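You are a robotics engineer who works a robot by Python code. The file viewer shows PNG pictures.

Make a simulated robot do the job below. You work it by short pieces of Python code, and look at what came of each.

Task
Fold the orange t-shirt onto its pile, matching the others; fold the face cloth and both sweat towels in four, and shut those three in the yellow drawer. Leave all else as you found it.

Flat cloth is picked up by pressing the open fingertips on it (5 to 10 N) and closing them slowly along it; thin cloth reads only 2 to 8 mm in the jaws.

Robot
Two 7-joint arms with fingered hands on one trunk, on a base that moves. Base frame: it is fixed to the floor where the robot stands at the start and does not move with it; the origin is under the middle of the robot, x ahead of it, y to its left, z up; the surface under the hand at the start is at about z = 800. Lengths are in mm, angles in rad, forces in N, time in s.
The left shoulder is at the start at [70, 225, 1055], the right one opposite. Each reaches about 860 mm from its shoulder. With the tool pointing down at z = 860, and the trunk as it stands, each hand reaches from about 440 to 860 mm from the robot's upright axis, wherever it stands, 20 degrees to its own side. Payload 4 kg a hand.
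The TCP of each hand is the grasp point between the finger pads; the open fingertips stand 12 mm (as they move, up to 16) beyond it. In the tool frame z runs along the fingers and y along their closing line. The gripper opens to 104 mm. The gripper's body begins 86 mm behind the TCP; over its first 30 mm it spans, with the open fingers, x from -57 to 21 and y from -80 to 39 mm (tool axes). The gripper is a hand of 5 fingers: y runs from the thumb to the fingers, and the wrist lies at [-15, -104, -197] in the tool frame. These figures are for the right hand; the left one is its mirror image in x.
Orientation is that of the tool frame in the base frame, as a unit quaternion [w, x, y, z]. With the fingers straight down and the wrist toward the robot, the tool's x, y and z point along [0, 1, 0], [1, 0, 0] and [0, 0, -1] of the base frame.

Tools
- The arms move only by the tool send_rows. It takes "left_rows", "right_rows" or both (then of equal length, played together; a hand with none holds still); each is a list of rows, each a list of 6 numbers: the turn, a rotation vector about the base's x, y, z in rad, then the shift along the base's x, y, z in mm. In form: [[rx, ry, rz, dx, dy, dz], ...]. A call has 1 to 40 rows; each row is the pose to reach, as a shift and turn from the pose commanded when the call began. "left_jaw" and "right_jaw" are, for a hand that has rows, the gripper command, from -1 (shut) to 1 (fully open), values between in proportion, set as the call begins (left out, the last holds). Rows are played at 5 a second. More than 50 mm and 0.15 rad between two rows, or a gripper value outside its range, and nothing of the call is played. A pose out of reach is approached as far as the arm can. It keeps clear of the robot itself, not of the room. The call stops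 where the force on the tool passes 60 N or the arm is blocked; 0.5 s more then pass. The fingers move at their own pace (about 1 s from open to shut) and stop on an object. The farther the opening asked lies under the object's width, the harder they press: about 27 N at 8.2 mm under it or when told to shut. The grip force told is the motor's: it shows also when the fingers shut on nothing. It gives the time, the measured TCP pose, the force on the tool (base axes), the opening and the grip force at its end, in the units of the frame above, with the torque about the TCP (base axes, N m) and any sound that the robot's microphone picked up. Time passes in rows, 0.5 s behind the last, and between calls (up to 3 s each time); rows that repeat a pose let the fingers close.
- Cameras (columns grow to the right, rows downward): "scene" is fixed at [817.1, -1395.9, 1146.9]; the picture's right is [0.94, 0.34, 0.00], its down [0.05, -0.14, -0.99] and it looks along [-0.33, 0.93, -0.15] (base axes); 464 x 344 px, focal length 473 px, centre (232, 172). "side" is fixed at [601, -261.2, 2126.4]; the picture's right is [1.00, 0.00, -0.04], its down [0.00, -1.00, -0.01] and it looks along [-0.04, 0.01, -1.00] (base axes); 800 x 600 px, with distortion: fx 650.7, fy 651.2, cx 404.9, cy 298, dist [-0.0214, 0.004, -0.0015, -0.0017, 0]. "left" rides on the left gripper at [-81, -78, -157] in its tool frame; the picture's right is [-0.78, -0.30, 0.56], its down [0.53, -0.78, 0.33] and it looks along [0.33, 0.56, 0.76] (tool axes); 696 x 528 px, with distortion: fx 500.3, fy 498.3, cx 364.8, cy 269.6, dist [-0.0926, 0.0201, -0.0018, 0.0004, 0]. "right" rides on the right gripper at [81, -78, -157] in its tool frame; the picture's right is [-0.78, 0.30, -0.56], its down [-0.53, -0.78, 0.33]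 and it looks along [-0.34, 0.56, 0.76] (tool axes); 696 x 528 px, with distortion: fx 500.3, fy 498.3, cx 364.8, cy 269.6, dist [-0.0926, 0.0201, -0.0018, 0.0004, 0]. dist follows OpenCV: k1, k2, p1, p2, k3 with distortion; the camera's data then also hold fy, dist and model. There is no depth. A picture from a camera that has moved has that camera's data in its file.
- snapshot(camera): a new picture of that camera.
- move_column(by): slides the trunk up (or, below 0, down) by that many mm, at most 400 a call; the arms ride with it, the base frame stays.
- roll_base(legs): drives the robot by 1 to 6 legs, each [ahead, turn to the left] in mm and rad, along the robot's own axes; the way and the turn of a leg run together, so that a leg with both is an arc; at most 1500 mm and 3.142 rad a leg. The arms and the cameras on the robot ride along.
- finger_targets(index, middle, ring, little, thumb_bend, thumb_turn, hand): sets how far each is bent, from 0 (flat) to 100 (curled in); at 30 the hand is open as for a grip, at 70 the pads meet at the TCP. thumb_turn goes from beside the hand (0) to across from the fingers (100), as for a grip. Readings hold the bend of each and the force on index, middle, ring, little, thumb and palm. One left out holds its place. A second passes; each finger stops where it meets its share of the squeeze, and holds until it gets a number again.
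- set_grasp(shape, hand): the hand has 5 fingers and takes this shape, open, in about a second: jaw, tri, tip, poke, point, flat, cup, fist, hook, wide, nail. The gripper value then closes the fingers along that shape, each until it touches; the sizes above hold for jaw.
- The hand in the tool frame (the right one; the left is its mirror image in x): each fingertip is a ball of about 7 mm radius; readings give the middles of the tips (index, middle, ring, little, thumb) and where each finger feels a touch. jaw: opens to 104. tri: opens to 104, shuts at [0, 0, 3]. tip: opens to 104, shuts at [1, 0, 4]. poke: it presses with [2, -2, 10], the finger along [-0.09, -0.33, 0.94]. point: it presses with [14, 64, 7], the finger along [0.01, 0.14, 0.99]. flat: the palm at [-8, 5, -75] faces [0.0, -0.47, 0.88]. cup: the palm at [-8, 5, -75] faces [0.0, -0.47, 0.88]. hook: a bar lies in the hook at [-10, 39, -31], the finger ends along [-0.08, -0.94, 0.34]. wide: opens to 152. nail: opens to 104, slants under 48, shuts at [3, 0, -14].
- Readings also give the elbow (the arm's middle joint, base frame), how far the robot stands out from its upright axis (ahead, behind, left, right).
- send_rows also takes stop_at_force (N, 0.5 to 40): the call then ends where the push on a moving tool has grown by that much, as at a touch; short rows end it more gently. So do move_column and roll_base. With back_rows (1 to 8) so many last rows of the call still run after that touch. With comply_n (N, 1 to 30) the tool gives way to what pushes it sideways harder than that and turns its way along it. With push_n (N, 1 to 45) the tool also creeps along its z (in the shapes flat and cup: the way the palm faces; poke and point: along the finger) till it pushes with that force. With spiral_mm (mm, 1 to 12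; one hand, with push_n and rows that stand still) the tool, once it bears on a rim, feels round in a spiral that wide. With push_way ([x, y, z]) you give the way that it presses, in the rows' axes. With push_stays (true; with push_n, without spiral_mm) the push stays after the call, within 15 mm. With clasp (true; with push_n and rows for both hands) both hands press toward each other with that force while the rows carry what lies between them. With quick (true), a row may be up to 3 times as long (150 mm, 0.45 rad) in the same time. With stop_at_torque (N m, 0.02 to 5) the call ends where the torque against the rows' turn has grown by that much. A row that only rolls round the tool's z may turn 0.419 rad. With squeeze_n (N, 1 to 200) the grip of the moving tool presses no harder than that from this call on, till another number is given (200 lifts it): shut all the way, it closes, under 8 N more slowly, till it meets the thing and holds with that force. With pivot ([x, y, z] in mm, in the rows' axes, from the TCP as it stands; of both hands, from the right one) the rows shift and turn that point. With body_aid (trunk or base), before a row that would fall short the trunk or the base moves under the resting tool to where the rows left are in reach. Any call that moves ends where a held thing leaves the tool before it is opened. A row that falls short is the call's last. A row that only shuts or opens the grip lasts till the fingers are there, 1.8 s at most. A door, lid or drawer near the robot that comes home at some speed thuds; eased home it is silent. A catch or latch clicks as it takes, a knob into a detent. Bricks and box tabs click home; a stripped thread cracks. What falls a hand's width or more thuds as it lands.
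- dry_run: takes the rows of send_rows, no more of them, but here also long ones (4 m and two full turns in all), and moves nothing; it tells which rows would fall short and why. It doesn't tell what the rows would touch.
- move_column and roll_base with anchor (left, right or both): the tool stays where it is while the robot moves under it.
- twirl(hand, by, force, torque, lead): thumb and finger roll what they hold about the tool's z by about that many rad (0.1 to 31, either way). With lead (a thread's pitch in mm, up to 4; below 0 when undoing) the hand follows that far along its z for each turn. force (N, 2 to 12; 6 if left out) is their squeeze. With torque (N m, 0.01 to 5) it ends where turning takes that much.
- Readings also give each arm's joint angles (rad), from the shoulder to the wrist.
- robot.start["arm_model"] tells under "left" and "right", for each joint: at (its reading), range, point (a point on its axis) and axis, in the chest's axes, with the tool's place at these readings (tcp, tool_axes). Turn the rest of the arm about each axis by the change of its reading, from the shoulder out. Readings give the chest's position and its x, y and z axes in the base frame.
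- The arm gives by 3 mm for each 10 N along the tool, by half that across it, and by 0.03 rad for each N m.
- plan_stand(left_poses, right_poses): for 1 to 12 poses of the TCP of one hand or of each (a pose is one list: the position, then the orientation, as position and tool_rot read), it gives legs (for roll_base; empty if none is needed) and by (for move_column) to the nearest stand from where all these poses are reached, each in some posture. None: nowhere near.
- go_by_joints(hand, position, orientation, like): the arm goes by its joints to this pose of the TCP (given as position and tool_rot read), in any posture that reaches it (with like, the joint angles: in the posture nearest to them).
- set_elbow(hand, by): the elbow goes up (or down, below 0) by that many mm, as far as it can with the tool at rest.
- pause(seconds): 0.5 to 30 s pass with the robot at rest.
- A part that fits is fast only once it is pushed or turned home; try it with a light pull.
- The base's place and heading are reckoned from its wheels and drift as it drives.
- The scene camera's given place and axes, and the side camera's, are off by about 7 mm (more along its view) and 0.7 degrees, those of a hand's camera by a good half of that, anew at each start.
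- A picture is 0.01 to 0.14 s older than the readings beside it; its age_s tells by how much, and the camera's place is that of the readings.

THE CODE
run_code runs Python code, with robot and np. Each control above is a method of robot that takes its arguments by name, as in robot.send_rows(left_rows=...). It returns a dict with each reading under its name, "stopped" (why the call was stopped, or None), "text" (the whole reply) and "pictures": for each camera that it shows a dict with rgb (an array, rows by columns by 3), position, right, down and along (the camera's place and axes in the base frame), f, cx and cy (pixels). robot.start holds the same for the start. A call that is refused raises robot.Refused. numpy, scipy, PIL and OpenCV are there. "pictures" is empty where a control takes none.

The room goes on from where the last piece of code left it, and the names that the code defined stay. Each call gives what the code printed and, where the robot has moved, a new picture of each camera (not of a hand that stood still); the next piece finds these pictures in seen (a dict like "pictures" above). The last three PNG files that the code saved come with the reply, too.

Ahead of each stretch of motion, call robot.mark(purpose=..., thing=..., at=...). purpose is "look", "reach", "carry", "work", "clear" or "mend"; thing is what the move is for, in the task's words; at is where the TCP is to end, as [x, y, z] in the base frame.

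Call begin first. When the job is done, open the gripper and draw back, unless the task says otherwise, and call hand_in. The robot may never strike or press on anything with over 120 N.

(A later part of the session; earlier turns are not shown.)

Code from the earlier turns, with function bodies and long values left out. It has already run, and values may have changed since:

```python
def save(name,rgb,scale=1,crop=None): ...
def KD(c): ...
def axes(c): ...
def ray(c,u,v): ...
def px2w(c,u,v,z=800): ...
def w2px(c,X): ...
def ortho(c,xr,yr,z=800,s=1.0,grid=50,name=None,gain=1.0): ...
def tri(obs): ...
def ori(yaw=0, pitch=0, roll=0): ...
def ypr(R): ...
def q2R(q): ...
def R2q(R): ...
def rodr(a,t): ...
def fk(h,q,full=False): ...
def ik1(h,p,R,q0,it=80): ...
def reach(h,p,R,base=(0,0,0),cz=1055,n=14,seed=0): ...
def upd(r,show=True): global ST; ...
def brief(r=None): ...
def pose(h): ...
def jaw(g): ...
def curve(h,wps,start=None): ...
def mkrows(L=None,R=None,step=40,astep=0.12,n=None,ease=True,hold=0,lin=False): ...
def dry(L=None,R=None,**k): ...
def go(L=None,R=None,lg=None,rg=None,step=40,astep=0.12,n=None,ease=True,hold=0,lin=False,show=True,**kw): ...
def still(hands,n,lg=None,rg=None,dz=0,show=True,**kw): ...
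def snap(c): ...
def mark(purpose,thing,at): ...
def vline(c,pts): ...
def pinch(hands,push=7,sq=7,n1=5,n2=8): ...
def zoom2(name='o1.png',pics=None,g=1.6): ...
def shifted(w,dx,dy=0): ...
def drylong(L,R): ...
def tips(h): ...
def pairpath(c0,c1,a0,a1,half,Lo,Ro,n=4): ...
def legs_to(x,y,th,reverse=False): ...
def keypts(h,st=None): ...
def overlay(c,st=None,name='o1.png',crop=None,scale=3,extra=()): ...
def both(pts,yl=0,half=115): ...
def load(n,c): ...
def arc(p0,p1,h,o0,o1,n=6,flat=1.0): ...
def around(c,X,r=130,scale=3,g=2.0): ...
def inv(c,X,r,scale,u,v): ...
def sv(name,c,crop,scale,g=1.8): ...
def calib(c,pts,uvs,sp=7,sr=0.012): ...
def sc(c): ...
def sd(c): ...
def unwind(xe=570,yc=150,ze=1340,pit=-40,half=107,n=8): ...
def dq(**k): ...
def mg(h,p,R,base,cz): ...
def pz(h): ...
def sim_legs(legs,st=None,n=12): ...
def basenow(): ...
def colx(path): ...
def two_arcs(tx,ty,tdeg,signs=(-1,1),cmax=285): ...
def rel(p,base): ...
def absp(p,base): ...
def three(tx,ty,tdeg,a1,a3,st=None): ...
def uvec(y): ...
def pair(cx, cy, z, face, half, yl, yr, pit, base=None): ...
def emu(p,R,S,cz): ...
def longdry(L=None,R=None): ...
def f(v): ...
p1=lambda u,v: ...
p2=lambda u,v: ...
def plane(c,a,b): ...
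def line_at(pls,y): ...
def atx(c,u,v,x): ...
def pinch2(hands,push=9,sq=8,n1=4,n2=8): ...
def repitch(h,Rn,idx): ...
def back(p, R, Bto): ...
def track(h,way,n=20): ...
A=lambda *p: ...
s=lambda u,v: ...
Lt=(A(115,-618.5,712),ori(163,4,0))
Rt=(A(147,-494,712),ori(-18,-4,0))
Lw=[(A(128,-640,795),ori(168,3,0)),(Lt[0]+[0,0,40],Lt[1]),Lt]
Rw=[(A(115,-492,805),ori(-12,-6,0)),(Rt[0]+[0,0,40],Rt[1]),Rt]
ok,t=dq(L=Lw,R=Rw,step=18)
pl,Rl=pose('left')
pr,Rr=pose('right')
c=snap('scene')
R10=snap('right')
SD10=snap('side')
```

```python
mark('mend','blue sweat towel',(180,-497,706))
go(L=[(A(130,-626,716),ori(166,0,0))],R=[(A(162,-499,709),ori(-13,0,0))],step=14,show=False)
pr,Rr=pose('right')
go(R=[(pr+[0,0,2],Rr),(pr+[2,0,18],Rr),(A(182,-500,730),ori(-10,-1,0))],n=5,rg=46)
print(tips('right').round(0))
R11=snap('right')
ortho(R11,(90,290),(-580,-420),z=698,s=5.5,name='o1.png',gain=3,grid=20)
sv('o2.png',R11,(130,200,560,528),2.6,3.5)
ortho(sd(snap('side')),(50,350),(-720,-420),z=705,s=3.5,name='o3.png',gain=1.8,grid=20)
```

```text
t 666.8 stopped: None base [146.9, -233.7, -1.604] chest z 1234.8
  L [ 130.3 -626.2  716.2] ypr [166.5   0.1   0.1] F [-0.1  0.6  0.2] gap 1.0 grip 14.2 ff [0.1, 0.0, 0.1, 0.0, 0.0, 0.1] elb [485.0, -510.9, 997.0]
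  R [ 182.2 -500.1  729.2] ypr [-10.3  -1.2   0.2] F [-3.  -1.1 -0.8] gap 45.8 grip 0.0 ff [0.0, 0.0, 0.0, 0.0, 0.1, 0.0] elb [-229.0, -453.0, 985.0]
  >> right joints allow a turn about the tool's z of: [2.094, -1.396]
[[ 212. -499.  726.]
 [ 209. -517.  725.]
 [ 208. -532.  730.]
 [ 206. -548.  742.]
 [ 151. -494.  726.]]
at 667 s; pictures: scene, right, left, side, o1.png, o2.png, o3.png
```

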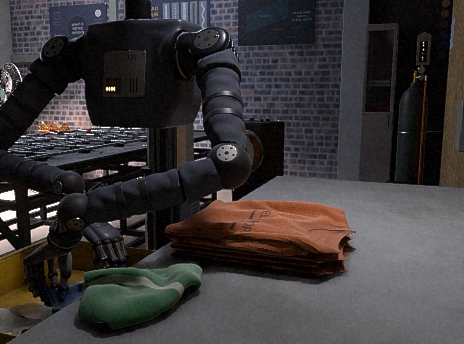

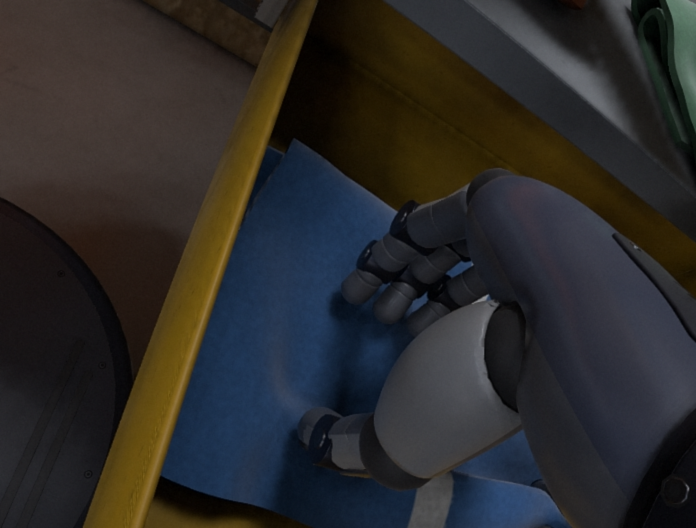

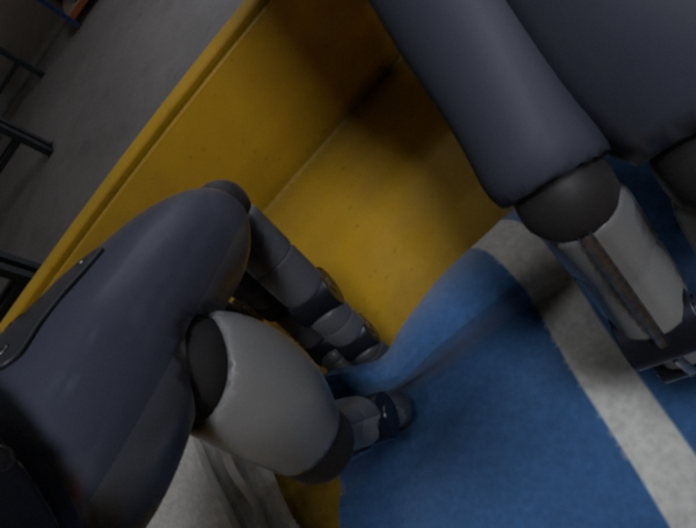

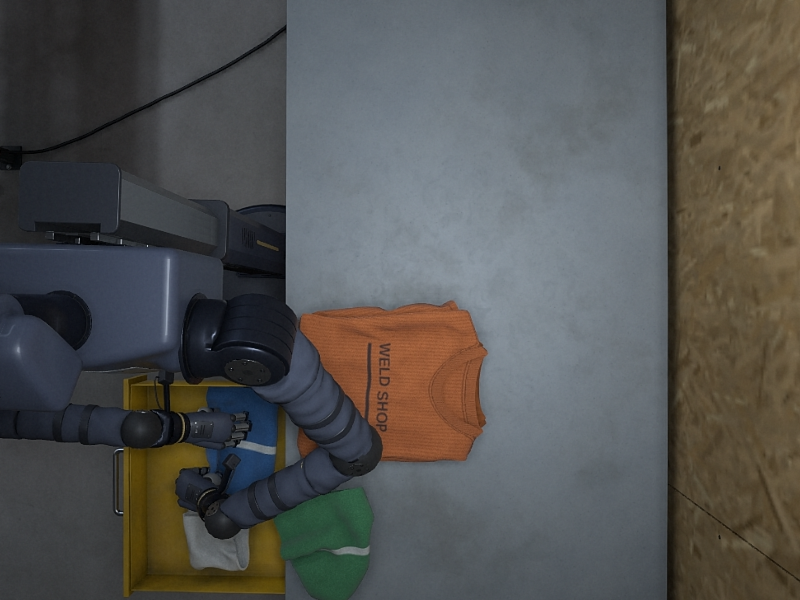

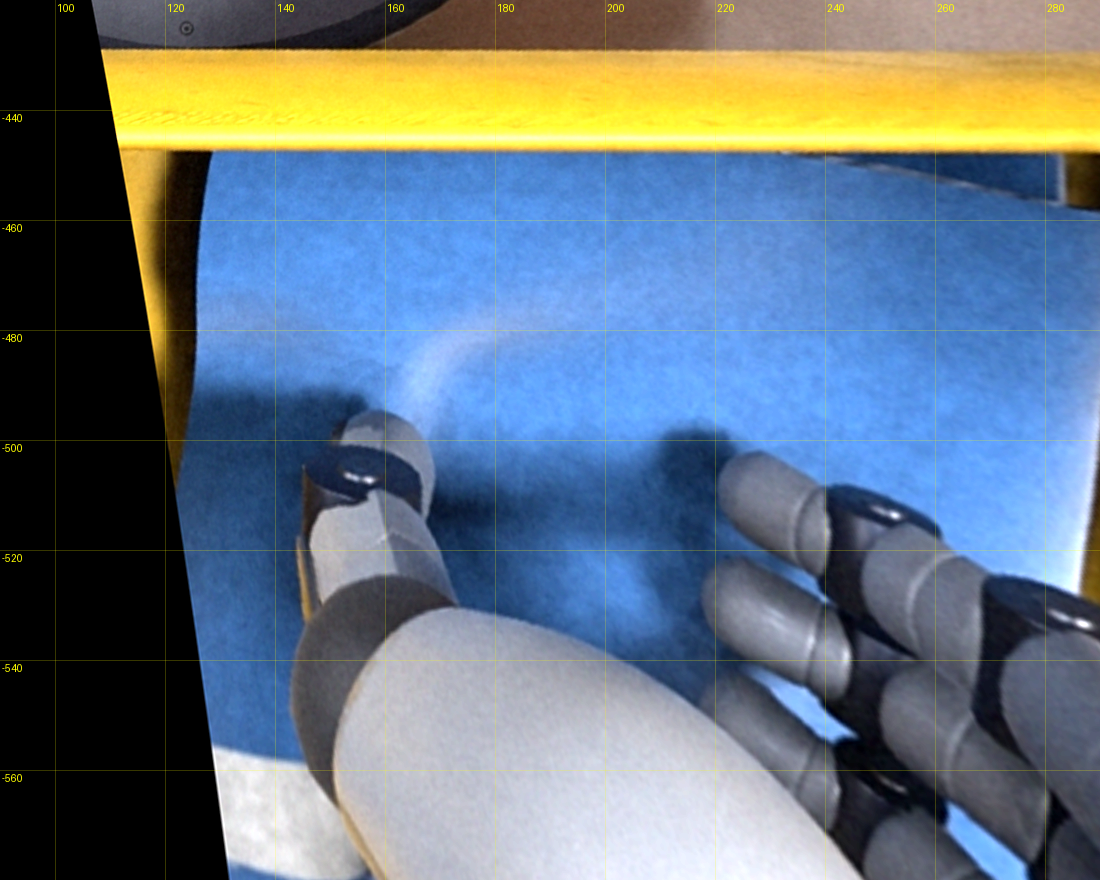

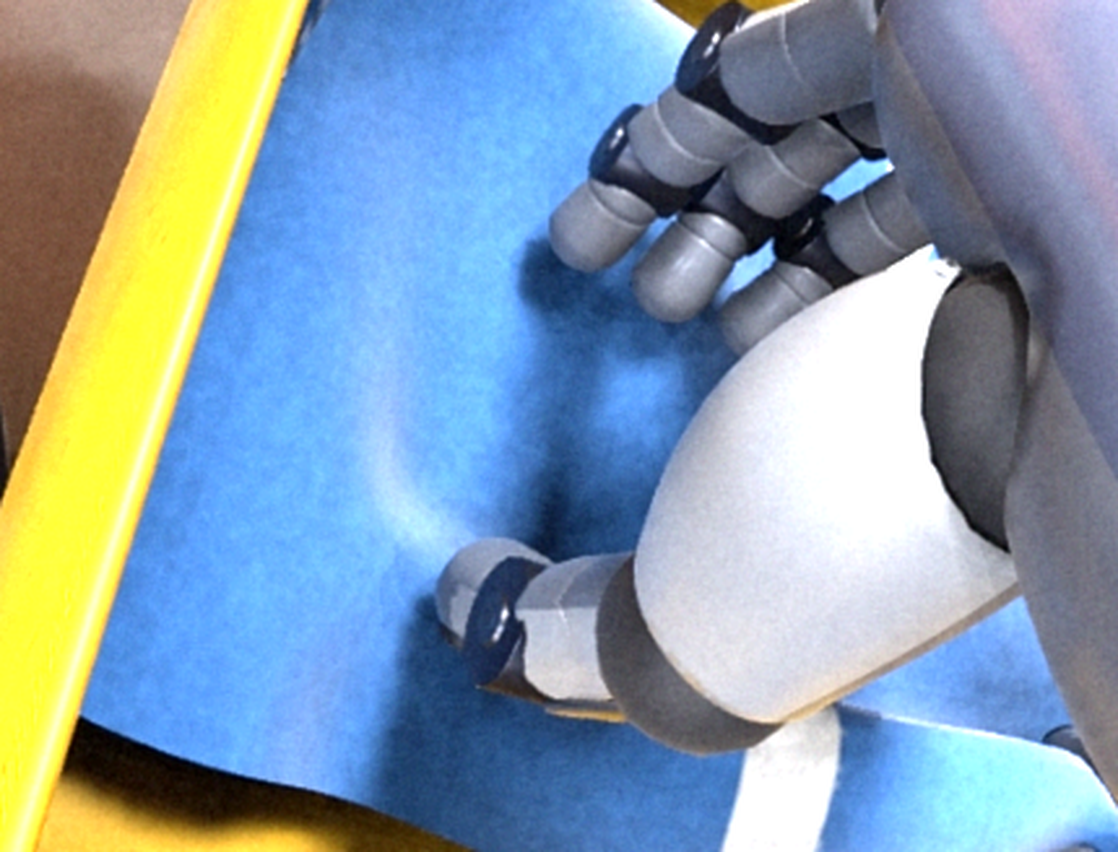

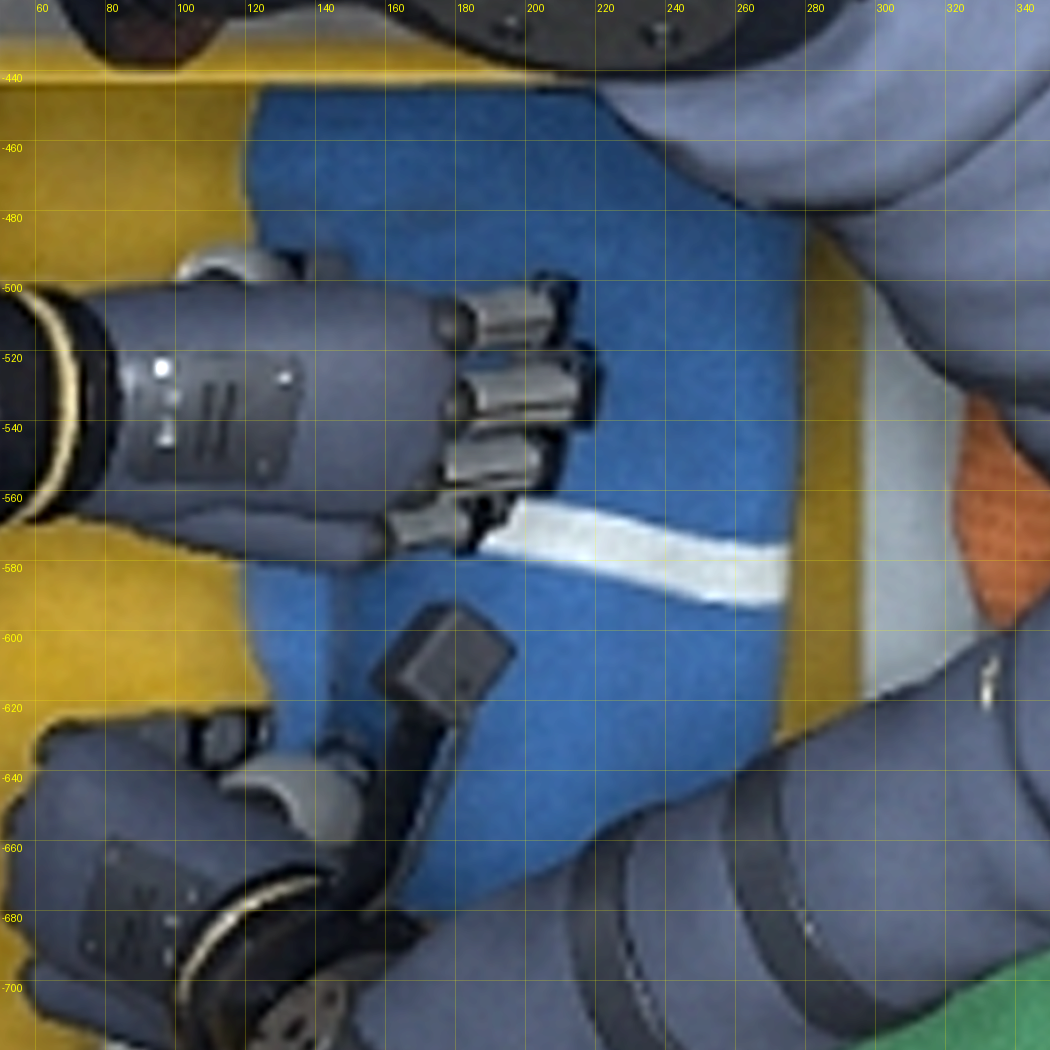

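```python
go(R=[(A(191,-495,711),ori(-8,-5,0))],n=4,rg=42,show=False)
pinch2(['right'],push=9,sq=9,n1=4,n2=9)
print(tips('right').round(0))
pl,Rl=pose('left'); pr,Rr=pose('right')
go(L=[(A(138,-629,740),ori(168,0,0)),(A(152,-634,775),ori(170,0,0))],R=[(pr+[3,-3,28],ori(-8,0,0)),(pr+[10,-8,62],ori(-7,0,0))],step=12,rg=0,squeeze_n=14)
print(tips('left').round(0),tips('right').round(0))
R12=snap('right'); sv('o2.png',R12,(100,100,596,528),2.3,3.2)
c=snap('scene'); sv('o3.png',c,(0,230,170,344),6.5,1.8)
ortho(sd(snap('side')),(50,350),(-720,-420),z=705,s=3.5,name='o1.png',gain=1.8,grid=20)
```

```text
down right [ 191.1 -495.4  707.9] [706. 706. 710. 723. 702.] [0.0, 0.0, 0.0, 0.0, 0.0, 0.1]
t 671.4 stopped: None base [146.9, -233.7, -1.604] chest z 1234.7
  L [ 130.2 -625.6  716.1] ypr [166.5   0.1   0.1] F [ 0.2  1.4 -0.3] gap 1.0 grip 14.3 ff [0.1, 0.0, 0.0, 0.0, 0.0, 0.1] elb [484.0, -511.0, 997.0]
  R [ 192.6 -494.6  708. ] ypr [-7.7 -5.4 -0.3] F [-0.1 -2.4 10.3] gap 12.2 grip 9.1 ff [0.0, 0.0, 0.0, 0.1, 0.0, 0.1] elb [-226.0, -447.0, 980.0]
  >> right joints allow a turn about the tool's z of: [1.92, -1.396]
[[ 206. -489.  705.]
 [ 204. -507.  705.]
 [ 199. -523.  709.]
 [ 195. -538.  722.]
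 [ 177. -493.  704.]]
t 673.4 stopped: None base [146.9, -233.7, -1.604] chest z 1235.0
  L [ 151.9 -635.1  774.8] ypr [169.6  -0.1  -0.1] F [ 0.5  0.5 -2.7] gap 1.0 grip 14.5 ff [0.0, 0.0, 0.0, 0.0, 0.1, 0.0] elb [518.0, -517.0, 1022.0]
  R [ 200.  -502.8  764. ] ypr [-7.4  0.3  0.3] F [-0.5 -1.6 -3.9] gap 6.0 grip 13.3 ff [0.0, 0.1, 0.0, 0.0, 0.1, 0.0] elb [-212.0, -477.0, 992.0]
  >> left joints allow a turn about the tool's z of: [2.793, -1.571] | right joints allow a turn about the tool's z of: [2.094, -1.222]
[[ 152. -632.  772.]
 [ 151. -646.  770.]
 [ 147. -662.  774.]
 [ 142. -677.  787.]
 [ 173. -638.  772.]] [[ 212. -499.  760.]
 [ 209. -515.  760.]
 [ 204. -532.  763.]
 [ 201. -546.  776.]
 [ 187. -502.  761.]]
at 673 s; pictures: scene, right, left, side, o2.png, o3.png, o1.png
```

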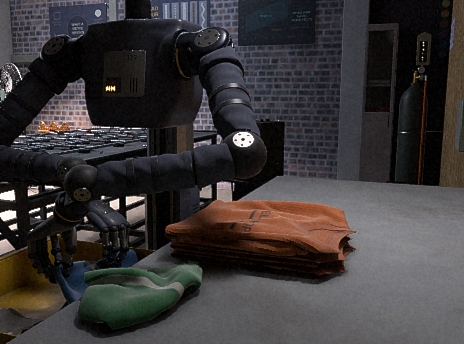

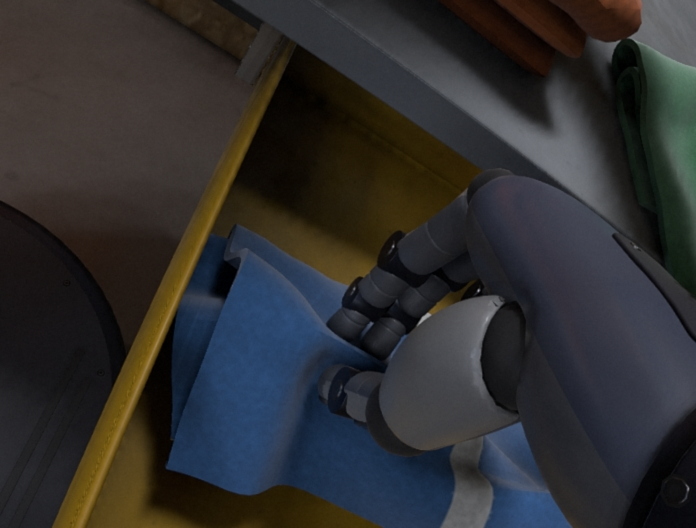

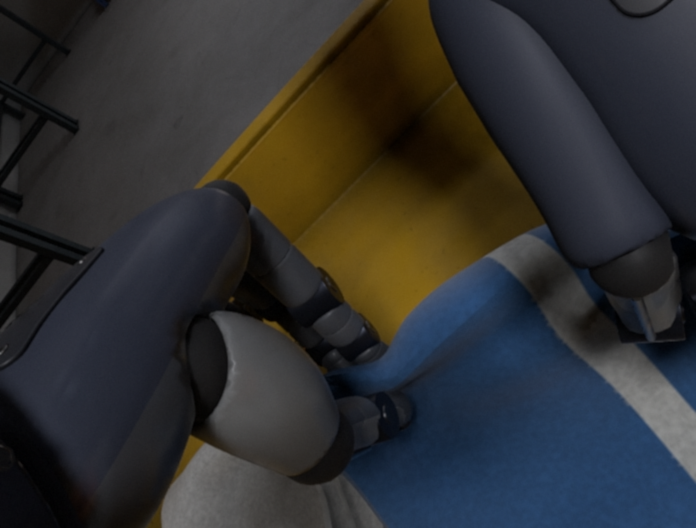

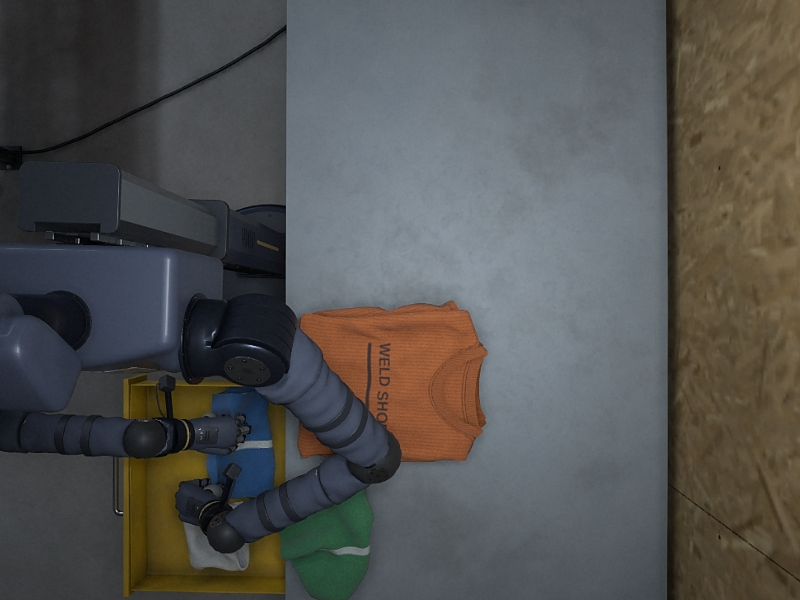

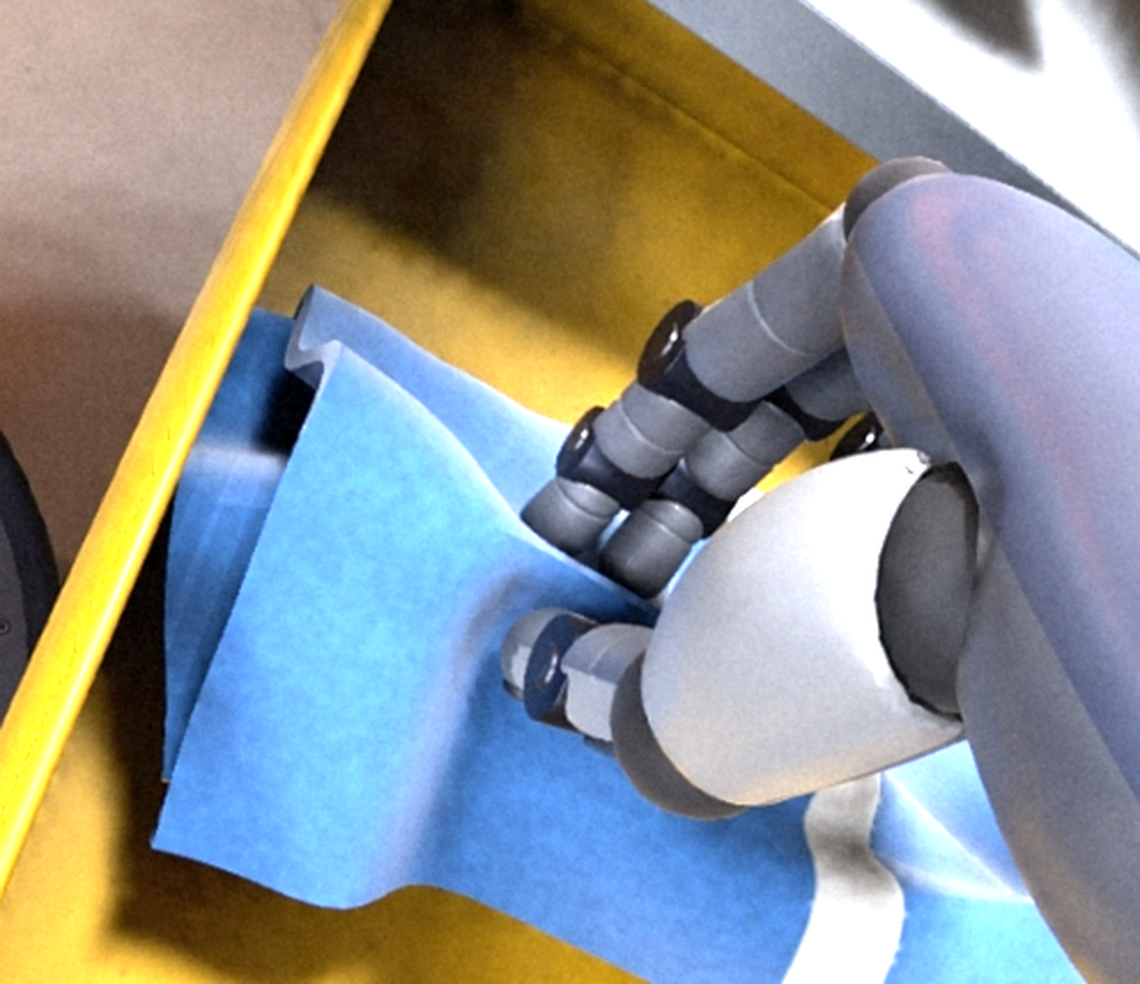

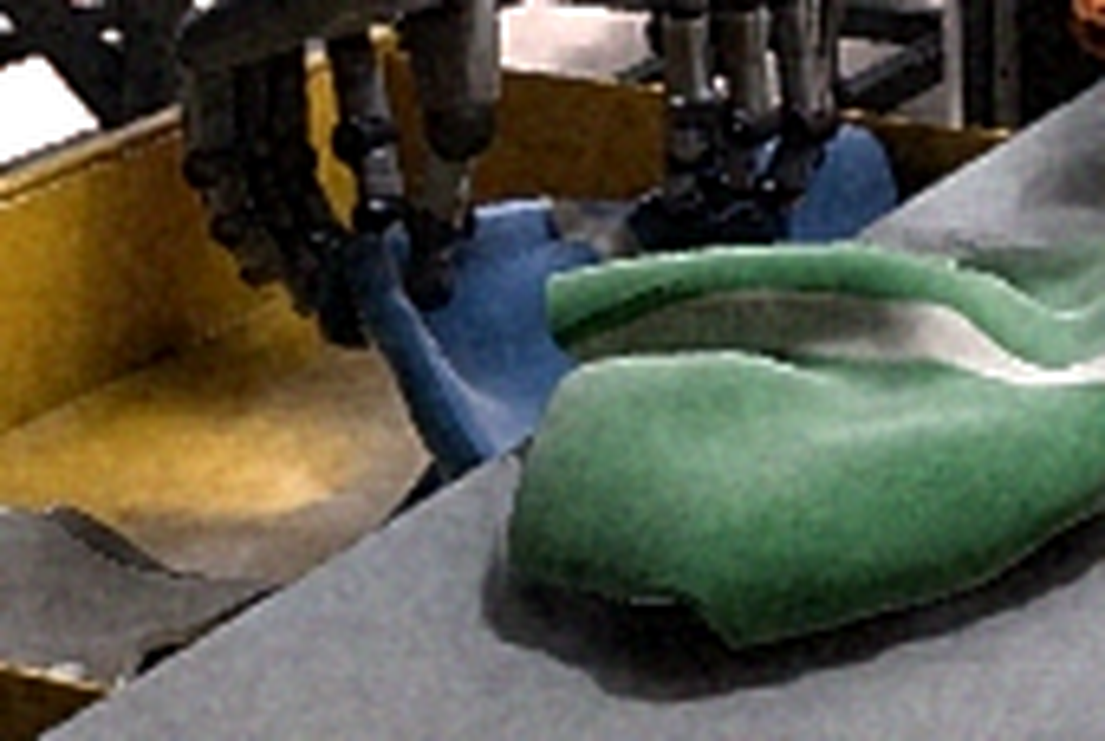

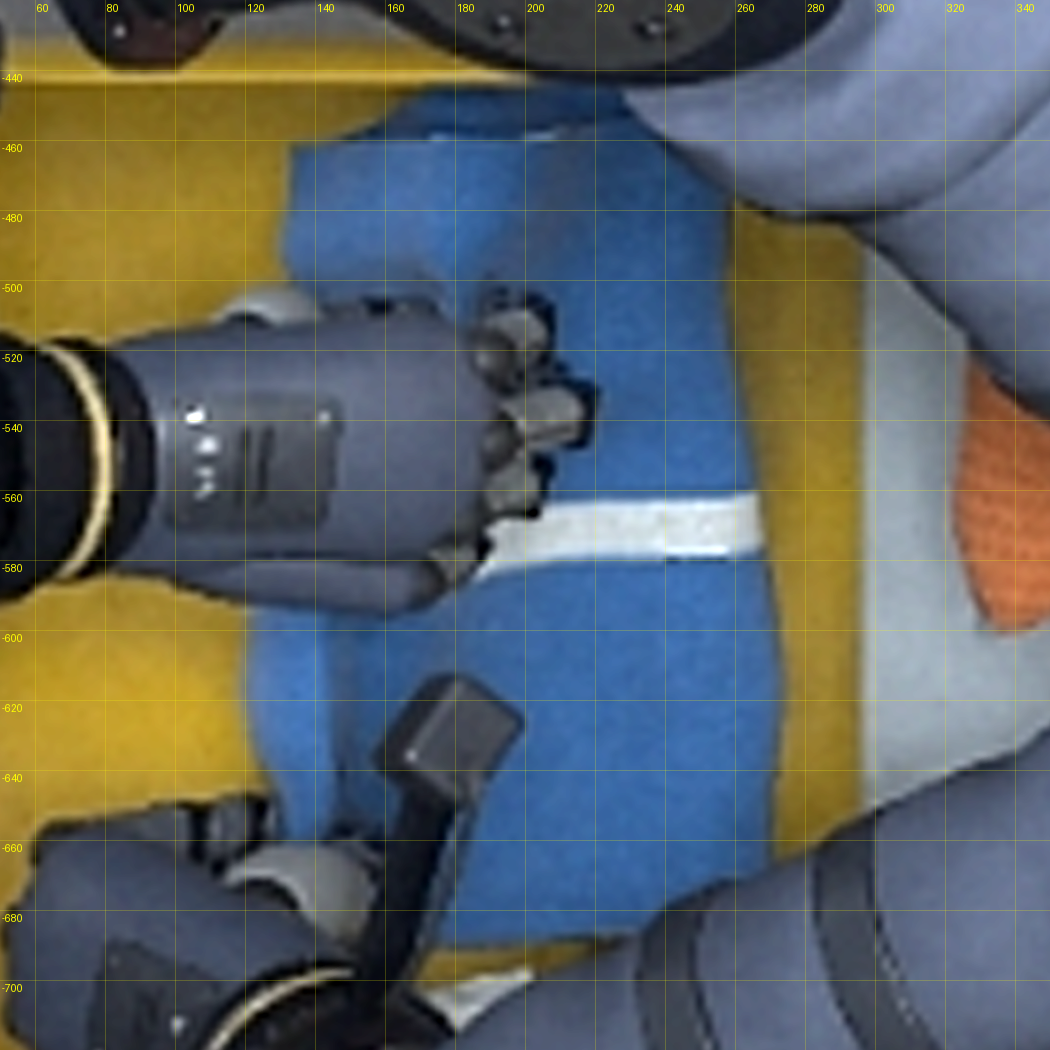

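```python
Lw=[(A(194,-645,815),ori(176,6,0)),(A(248,-652,802),ori(180,12,0)),(A(259,-654,770),ori(180,12,0)),(A(236,-654,738),ori(180,8,0)),(A(214,-654,720),ori(180,3,0))]
Rw=[(A(228,-507,779),ori(-3,-3,0)),(A(260,-512,770),ori(0,-8,0)),(A(266,-513,746),ori(0,-8,0)),(A(261,-513,730),ori(0,-6,0)),(A(255,-513,721),ori(0,-4,0))]
ok,t=dq(L=Lw,R=Rw,step=10); print(ok,t)
if ok:
    mark('mend','blue sweat towel',Lw[-1][0])
    go(L=Lw,R=Rw,step=10)
    print(tips('left').round(0),tips('right').round(0))
    R13=snap('right'); sv('o2.png',R13,(100,100,596,528),2.3,3.2)
    L13=snap('left'); sv('o3.png',L13,(200,100,696,528),2.3,3)
    ortho(sd(snap('side')),(50,350),(-720,-420),z=705,s=3.5,name='o1.png',gain=1.8,grid=20)
```

```text
True every row is in reach
t 679.1 stopped: None base [146.9, -233.7, -1.604] chest z 1235.0
  L [ 214.1 -653.2  720.1] ypr [-179.8    3.     0.1] F [ 1.8  2.7 -1.7] gap 1.2 grip 13.7 ff [0.0, 0.1, 0.1, 0.1, 0.1, 0.0] elb [544.0, -489.0, 1017.0]
  R [ 257.  -513.7  724.4] ypr [ 0.5 -4.4 -0.3] F [ 0.5 -2.1  7.2] gap 6.2 grip 13.7 ff [0.0, 0.0, 0.0, 0.1, 0.0, 0.1] elb [-163.0, -493.0, 982.0]
  >> left joints allow a turn about the tool's z of: [2.793, -1.396] | right joints allow a turn about the tool's z of: [1.745, -1.222]
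[[ 214. -651.  716.]
 [ 216. -664.  716.]
 [ 215. -680.  719.]
 [ 211. -696.  732.]
 [ 235. -653.  718.]] [[ 269. -509.  720.]
 [ 268. -525.  721.]
 [ 263. -540.  724.]
 [ 264. -556.  737.]
 [ 246. -514.  721.]]
at 679 s; pictures: scene, right, left, side, o2.png, o3.png, o1.png
```

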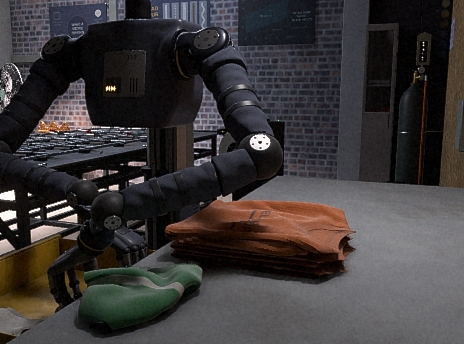

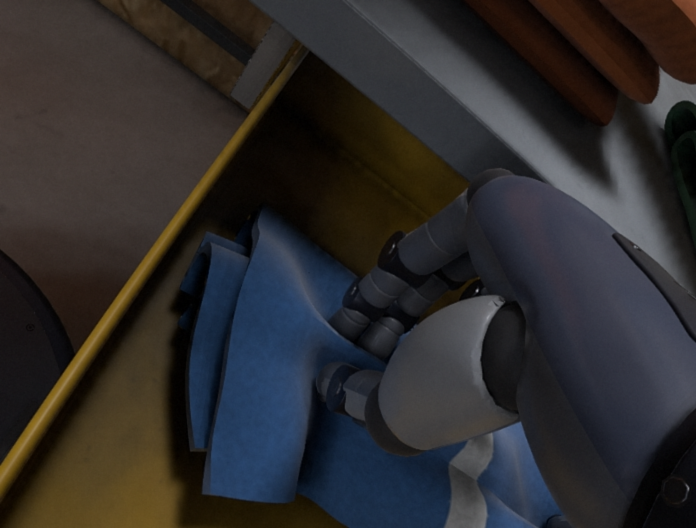

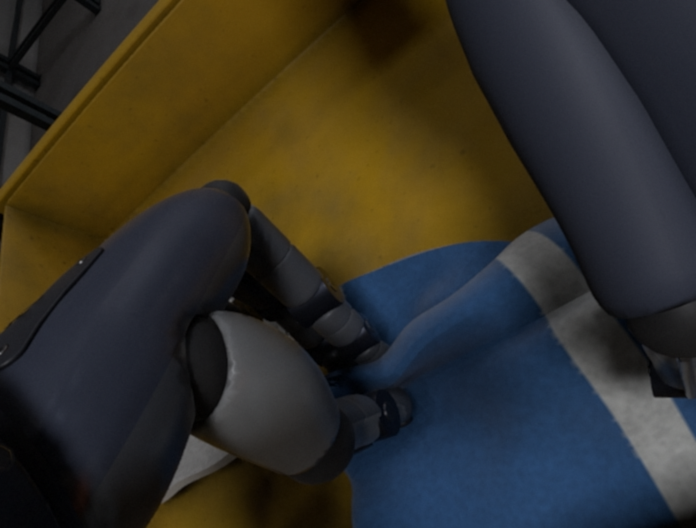

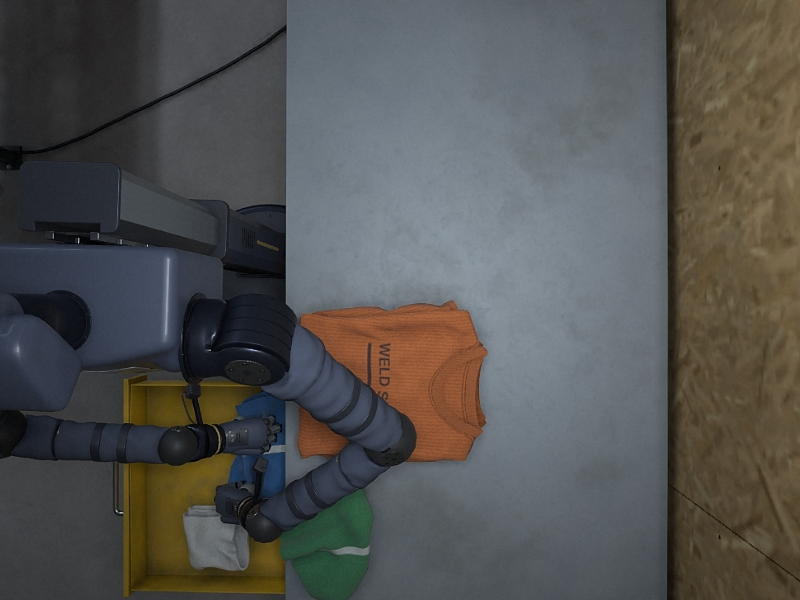

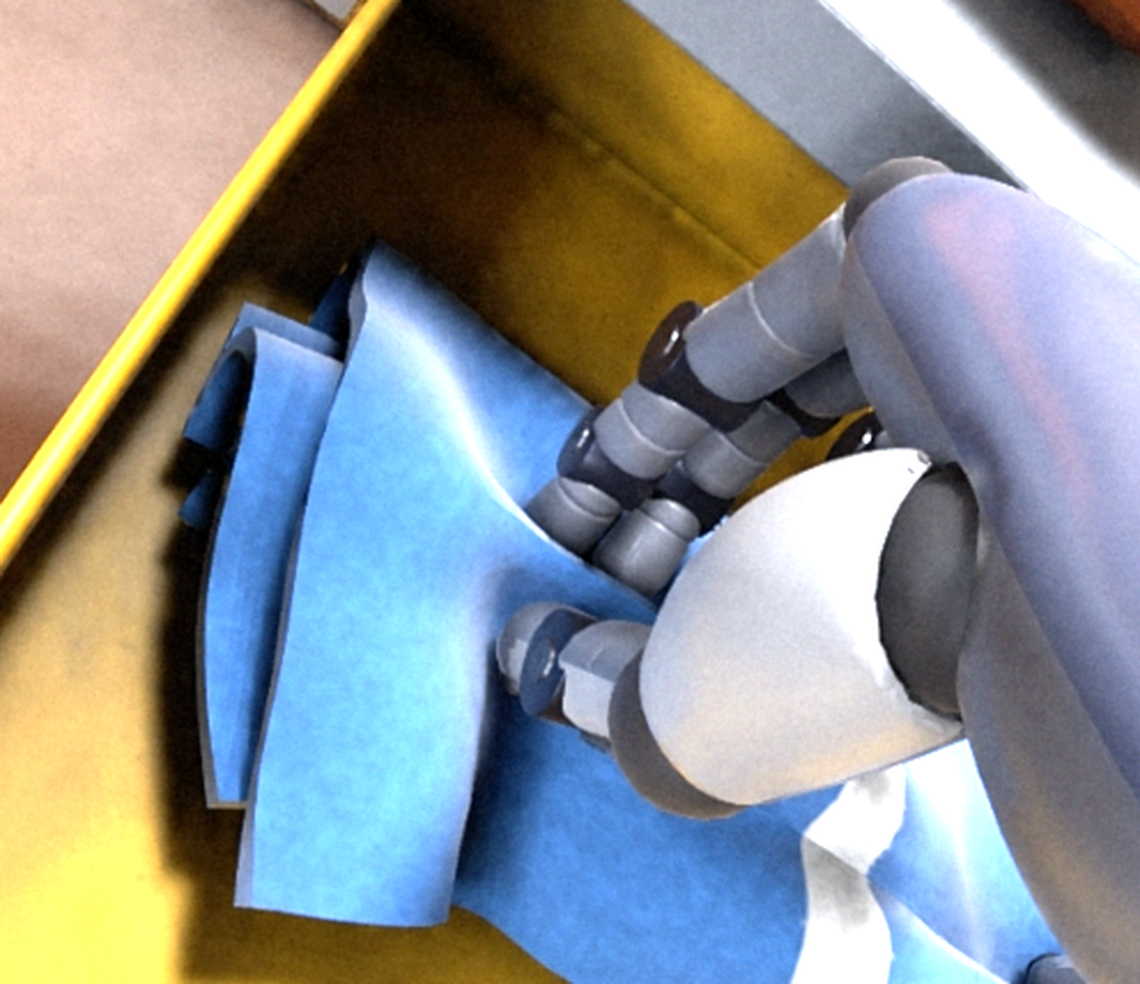

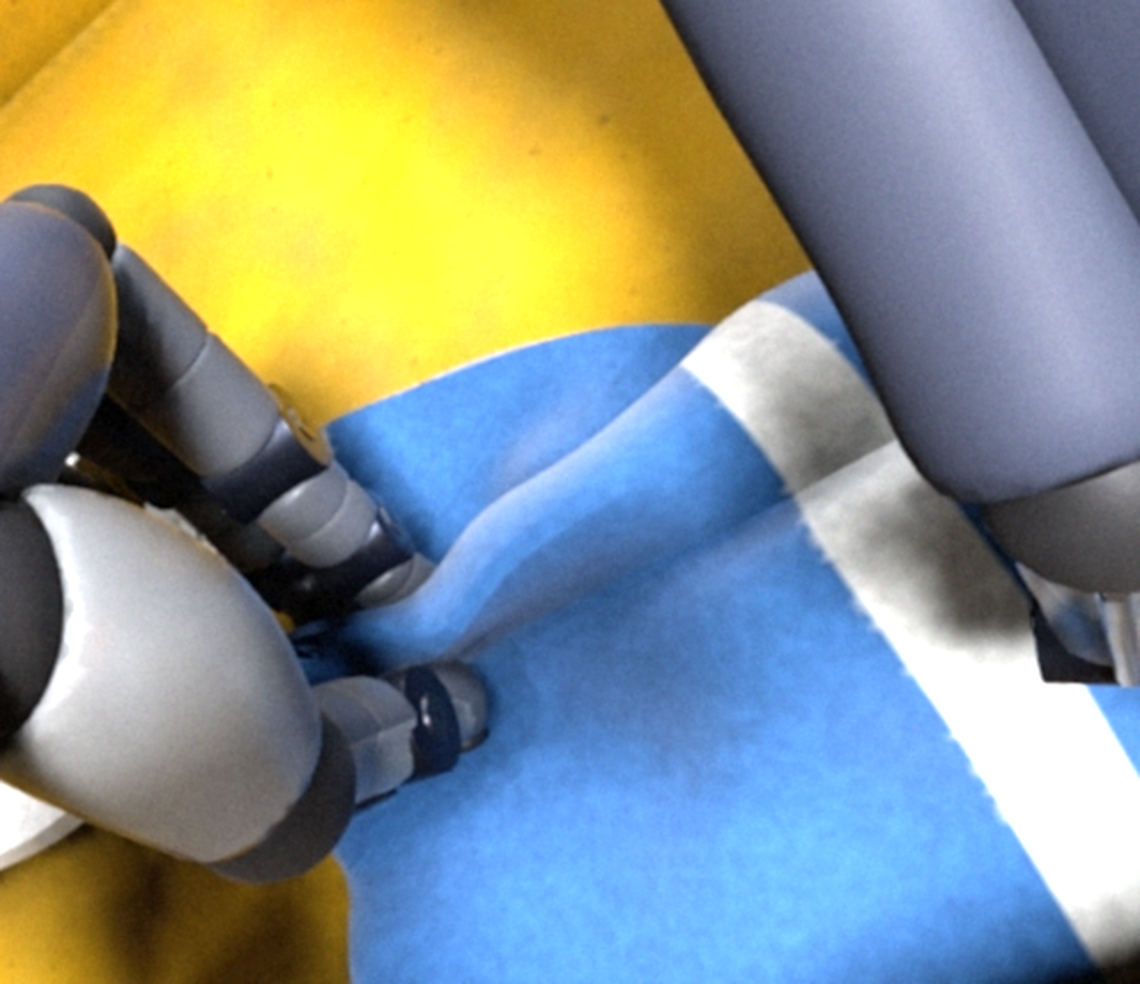

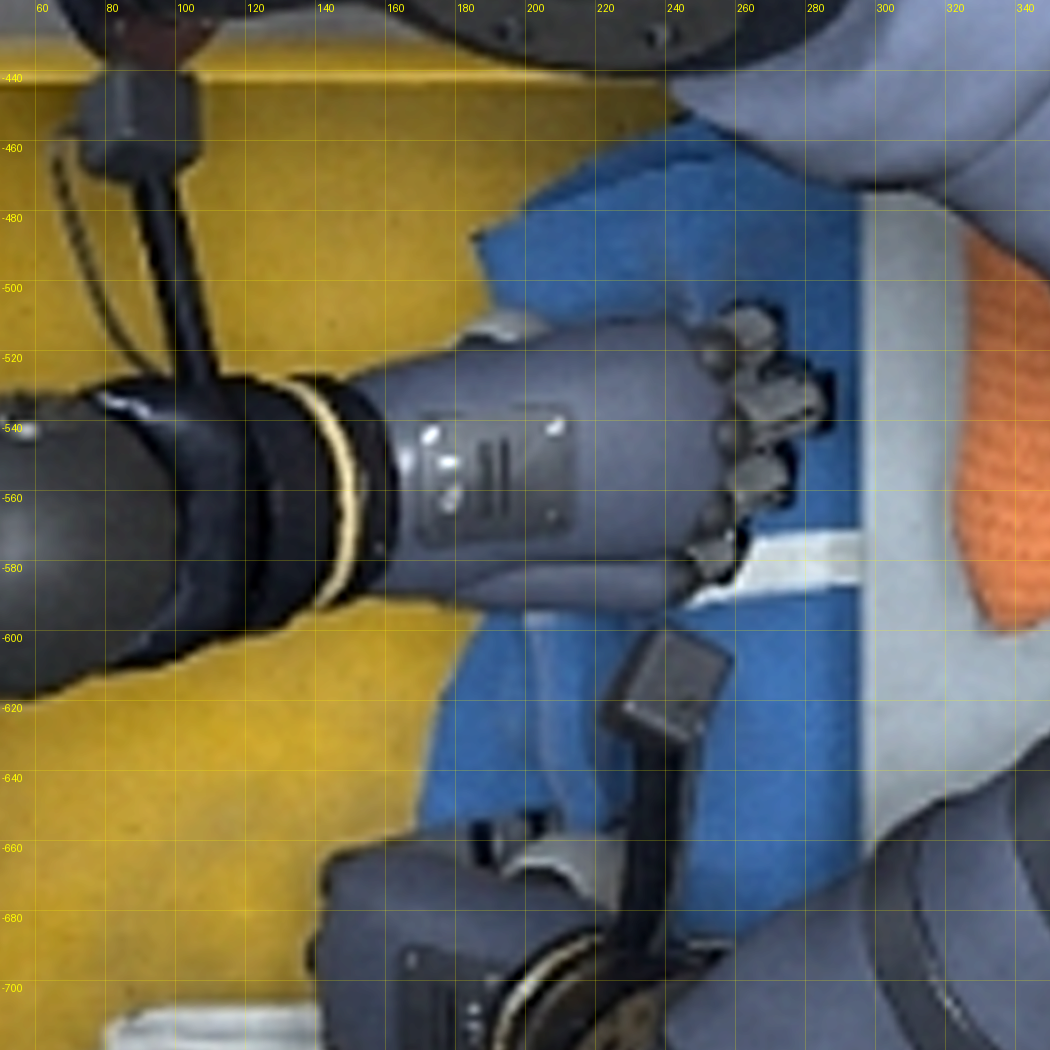

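```python
for nm,uv in [('c1',(185,435)),('c2',(180,520)),('il',(245,335)),('il2',(245,305)),('ol',(375,240)),('IT',(210,805)),('OT',(238,905))]:
    u,v=100+uv[0]/2.3,100+uv[1]/2.3
    print(nm,[px2w(R13,u,v,z).round(0).tolist() for z in (690,710,730)])
sv('o2.png',R13,(150,180,310,360),6,4.5)
for uv in [(345,287),(420,255),(500,241)]: print(uv,[px2w(L13,*uv,z).round(0).tolist() for z in (695,710)])
```

```text
c1 [[261.0, -445.0, 690.0], [251.0, -444.0, 710.0], [240.0, -443.0, 730.0]]
c2 [[247.0, -452.0, 690.0], [238.0, -450.0, 710.0], [229.0, -448.0, 730.0]]
il [[285.0, -445.0, 690.0], [272.0, -444.0, 710.0], [259.0, -442.0, 730.0]]
il2 [[290.0, -442.0, 690.0], [277.0, -441.0, 710.0], [263.0, -440.0, 730.0]]
ol [[321.0, -457.0, 690.0], [305.0, -454.0, 710.0], [288.0, -452.0, 730.0]]
IT [[208.0, -478.0, 690.0], [203.0, -473.0, 710.0], [199.0, -468.0, 730.0]]
OT [[197.0, -488.0, 690.0], [193.0, -482.0, 710.0], [190.0, -476.0, 730.0]]
(345, 287) [[164.0, -663.0, 695.0], [174.0, -655.0, 710.0]]
(420, 255) [[173.0, -622.0, 695.0], [182.0, -618.0, 710.0]]
(500, 241) [[188.0, -589.0, 695.0], [196.0, -588.0, 710.0]]
at 679 s; pictures: o2.png
```

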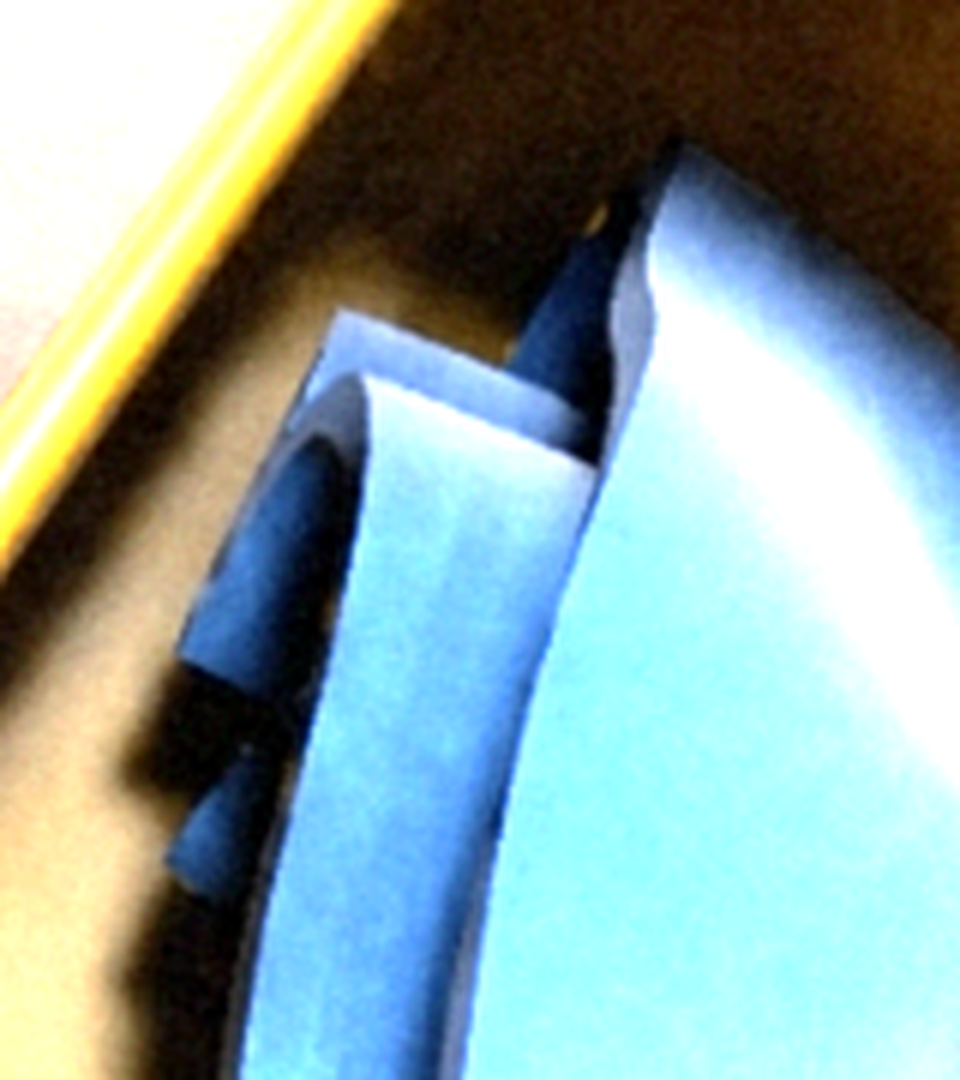

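```python
Lw=[(A(195,-650,742),ori(178,2,0)),(A(150,-640,738),ori(173,0,0)),(A(120,-632,718),ori(170,0,0)),(A(113,-630,711),ori(170,2,0))]
Rw=[(A(243,-511,744),ori(-1,-3,0)),(A(205,-506,740),ori(-4,-2,0)),(A(178,-501,722),ori(-6,-2,0)),(A(171,-500,716),ori(-6,-3,0))]
ok,t=dq(L=Lw,R=Rw,step=10); print(ok,t)
if ok:
    mark('mend','blue sweat towel',Lw[-1][0])
    go(L=Lw,R=Rw,step=10)
    pl,Rl=pose('left'); pr,Rr=pose('right')
    go(L=[(pl+[0,0,2],Rl),(pl+[0,0,12],Rl)],R=[(pr+[0,0,2],Rr),(pr+[0,0,12],Rr)],n=4,lg=46,rg=46,ease=False,show=False)
    go(L=[(pl+[5,-3,45],Rl),(A(190,-660,790),ori(178,0,0))],R=[(pr+[2,2,45],Rr),(A(190,-490,790),ori(3,2,0))],step=20)
    R14=snap('right'); L14=snap('left'); SD14=snap('side')
    ortho(R14,(60,320),(-620,-420),z=700,s=4.3,name='o1.png',gain=2.8,grid=20)
    ortho(L14,(60,320),(-720,-500),z=700,s=4.3,name='o2.png',gain=2.6,grid=20)
    ortho(sd(SD14),(50,350),(-720,-420),z=705,s=3.5,name='o3.png',gain=1.8,grid=20)
```

```text
True every row is in reach
t 682.8 stopped: None base [146.9, -233.7, -1.604] chest z 1234.8
  L [ 113.2 -630.6  711.4] ypr [169.9   2.   -0.1] F [ 1.7  0.4 -1. ] gap 0.8 grip 13.9 ff [0.0, 0.1, 0.1, 0.0, 0.1, 0.1] elb [468.0, -517.0, 996.0]
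  R [ 170.6 -499.1  714.2] ypr [-6.2 -2.6  0.3] F [ 1.6 -2.   2.9] gap 6.0 grip 14.0 ff [0.0, 0.1, 0.0, 0.1, 0.1, 0.0] elb [-239.0, -455.0, 992.0]
  >> left joints allow a turn about the tool's z of: [2.443, -1.396] | right joints allow a turn about the tool's z of: [2.094, -1.222]
t 686.2 stopped: None base [146.9, -233.7, -1.604] chest z 1234.7
  L [ 189.7 -659.6  790.1] ypr [177.7   0.2  -0. ] F [-0.1  0.6 -2.4] gap 46.0 grip 0.0 ff [0.1, 0.0, 0.1, 0.0, 0.0, 0.1] elb [547.0, -506.0, 1034.0]
  R [ 189.9 -490.9  790.2] ypr [3.1 2.  0.1] F [-2.2 -1.4 -1.1] gap 46.0 grip 0.1 ff [0.1, 0.1, 0.1, 0.1, 0.0, 0.0] elb [-216.0, -502.0, 1014.0]
  >> left joints allow a turn about the tool's z of: [2.793, -1.92] | right joints allow a turn about the tool's z of: [2.269, -2.967]
at 686 s; pictures: scene, right, left, side, o1.png, o2.png, o3.png
```

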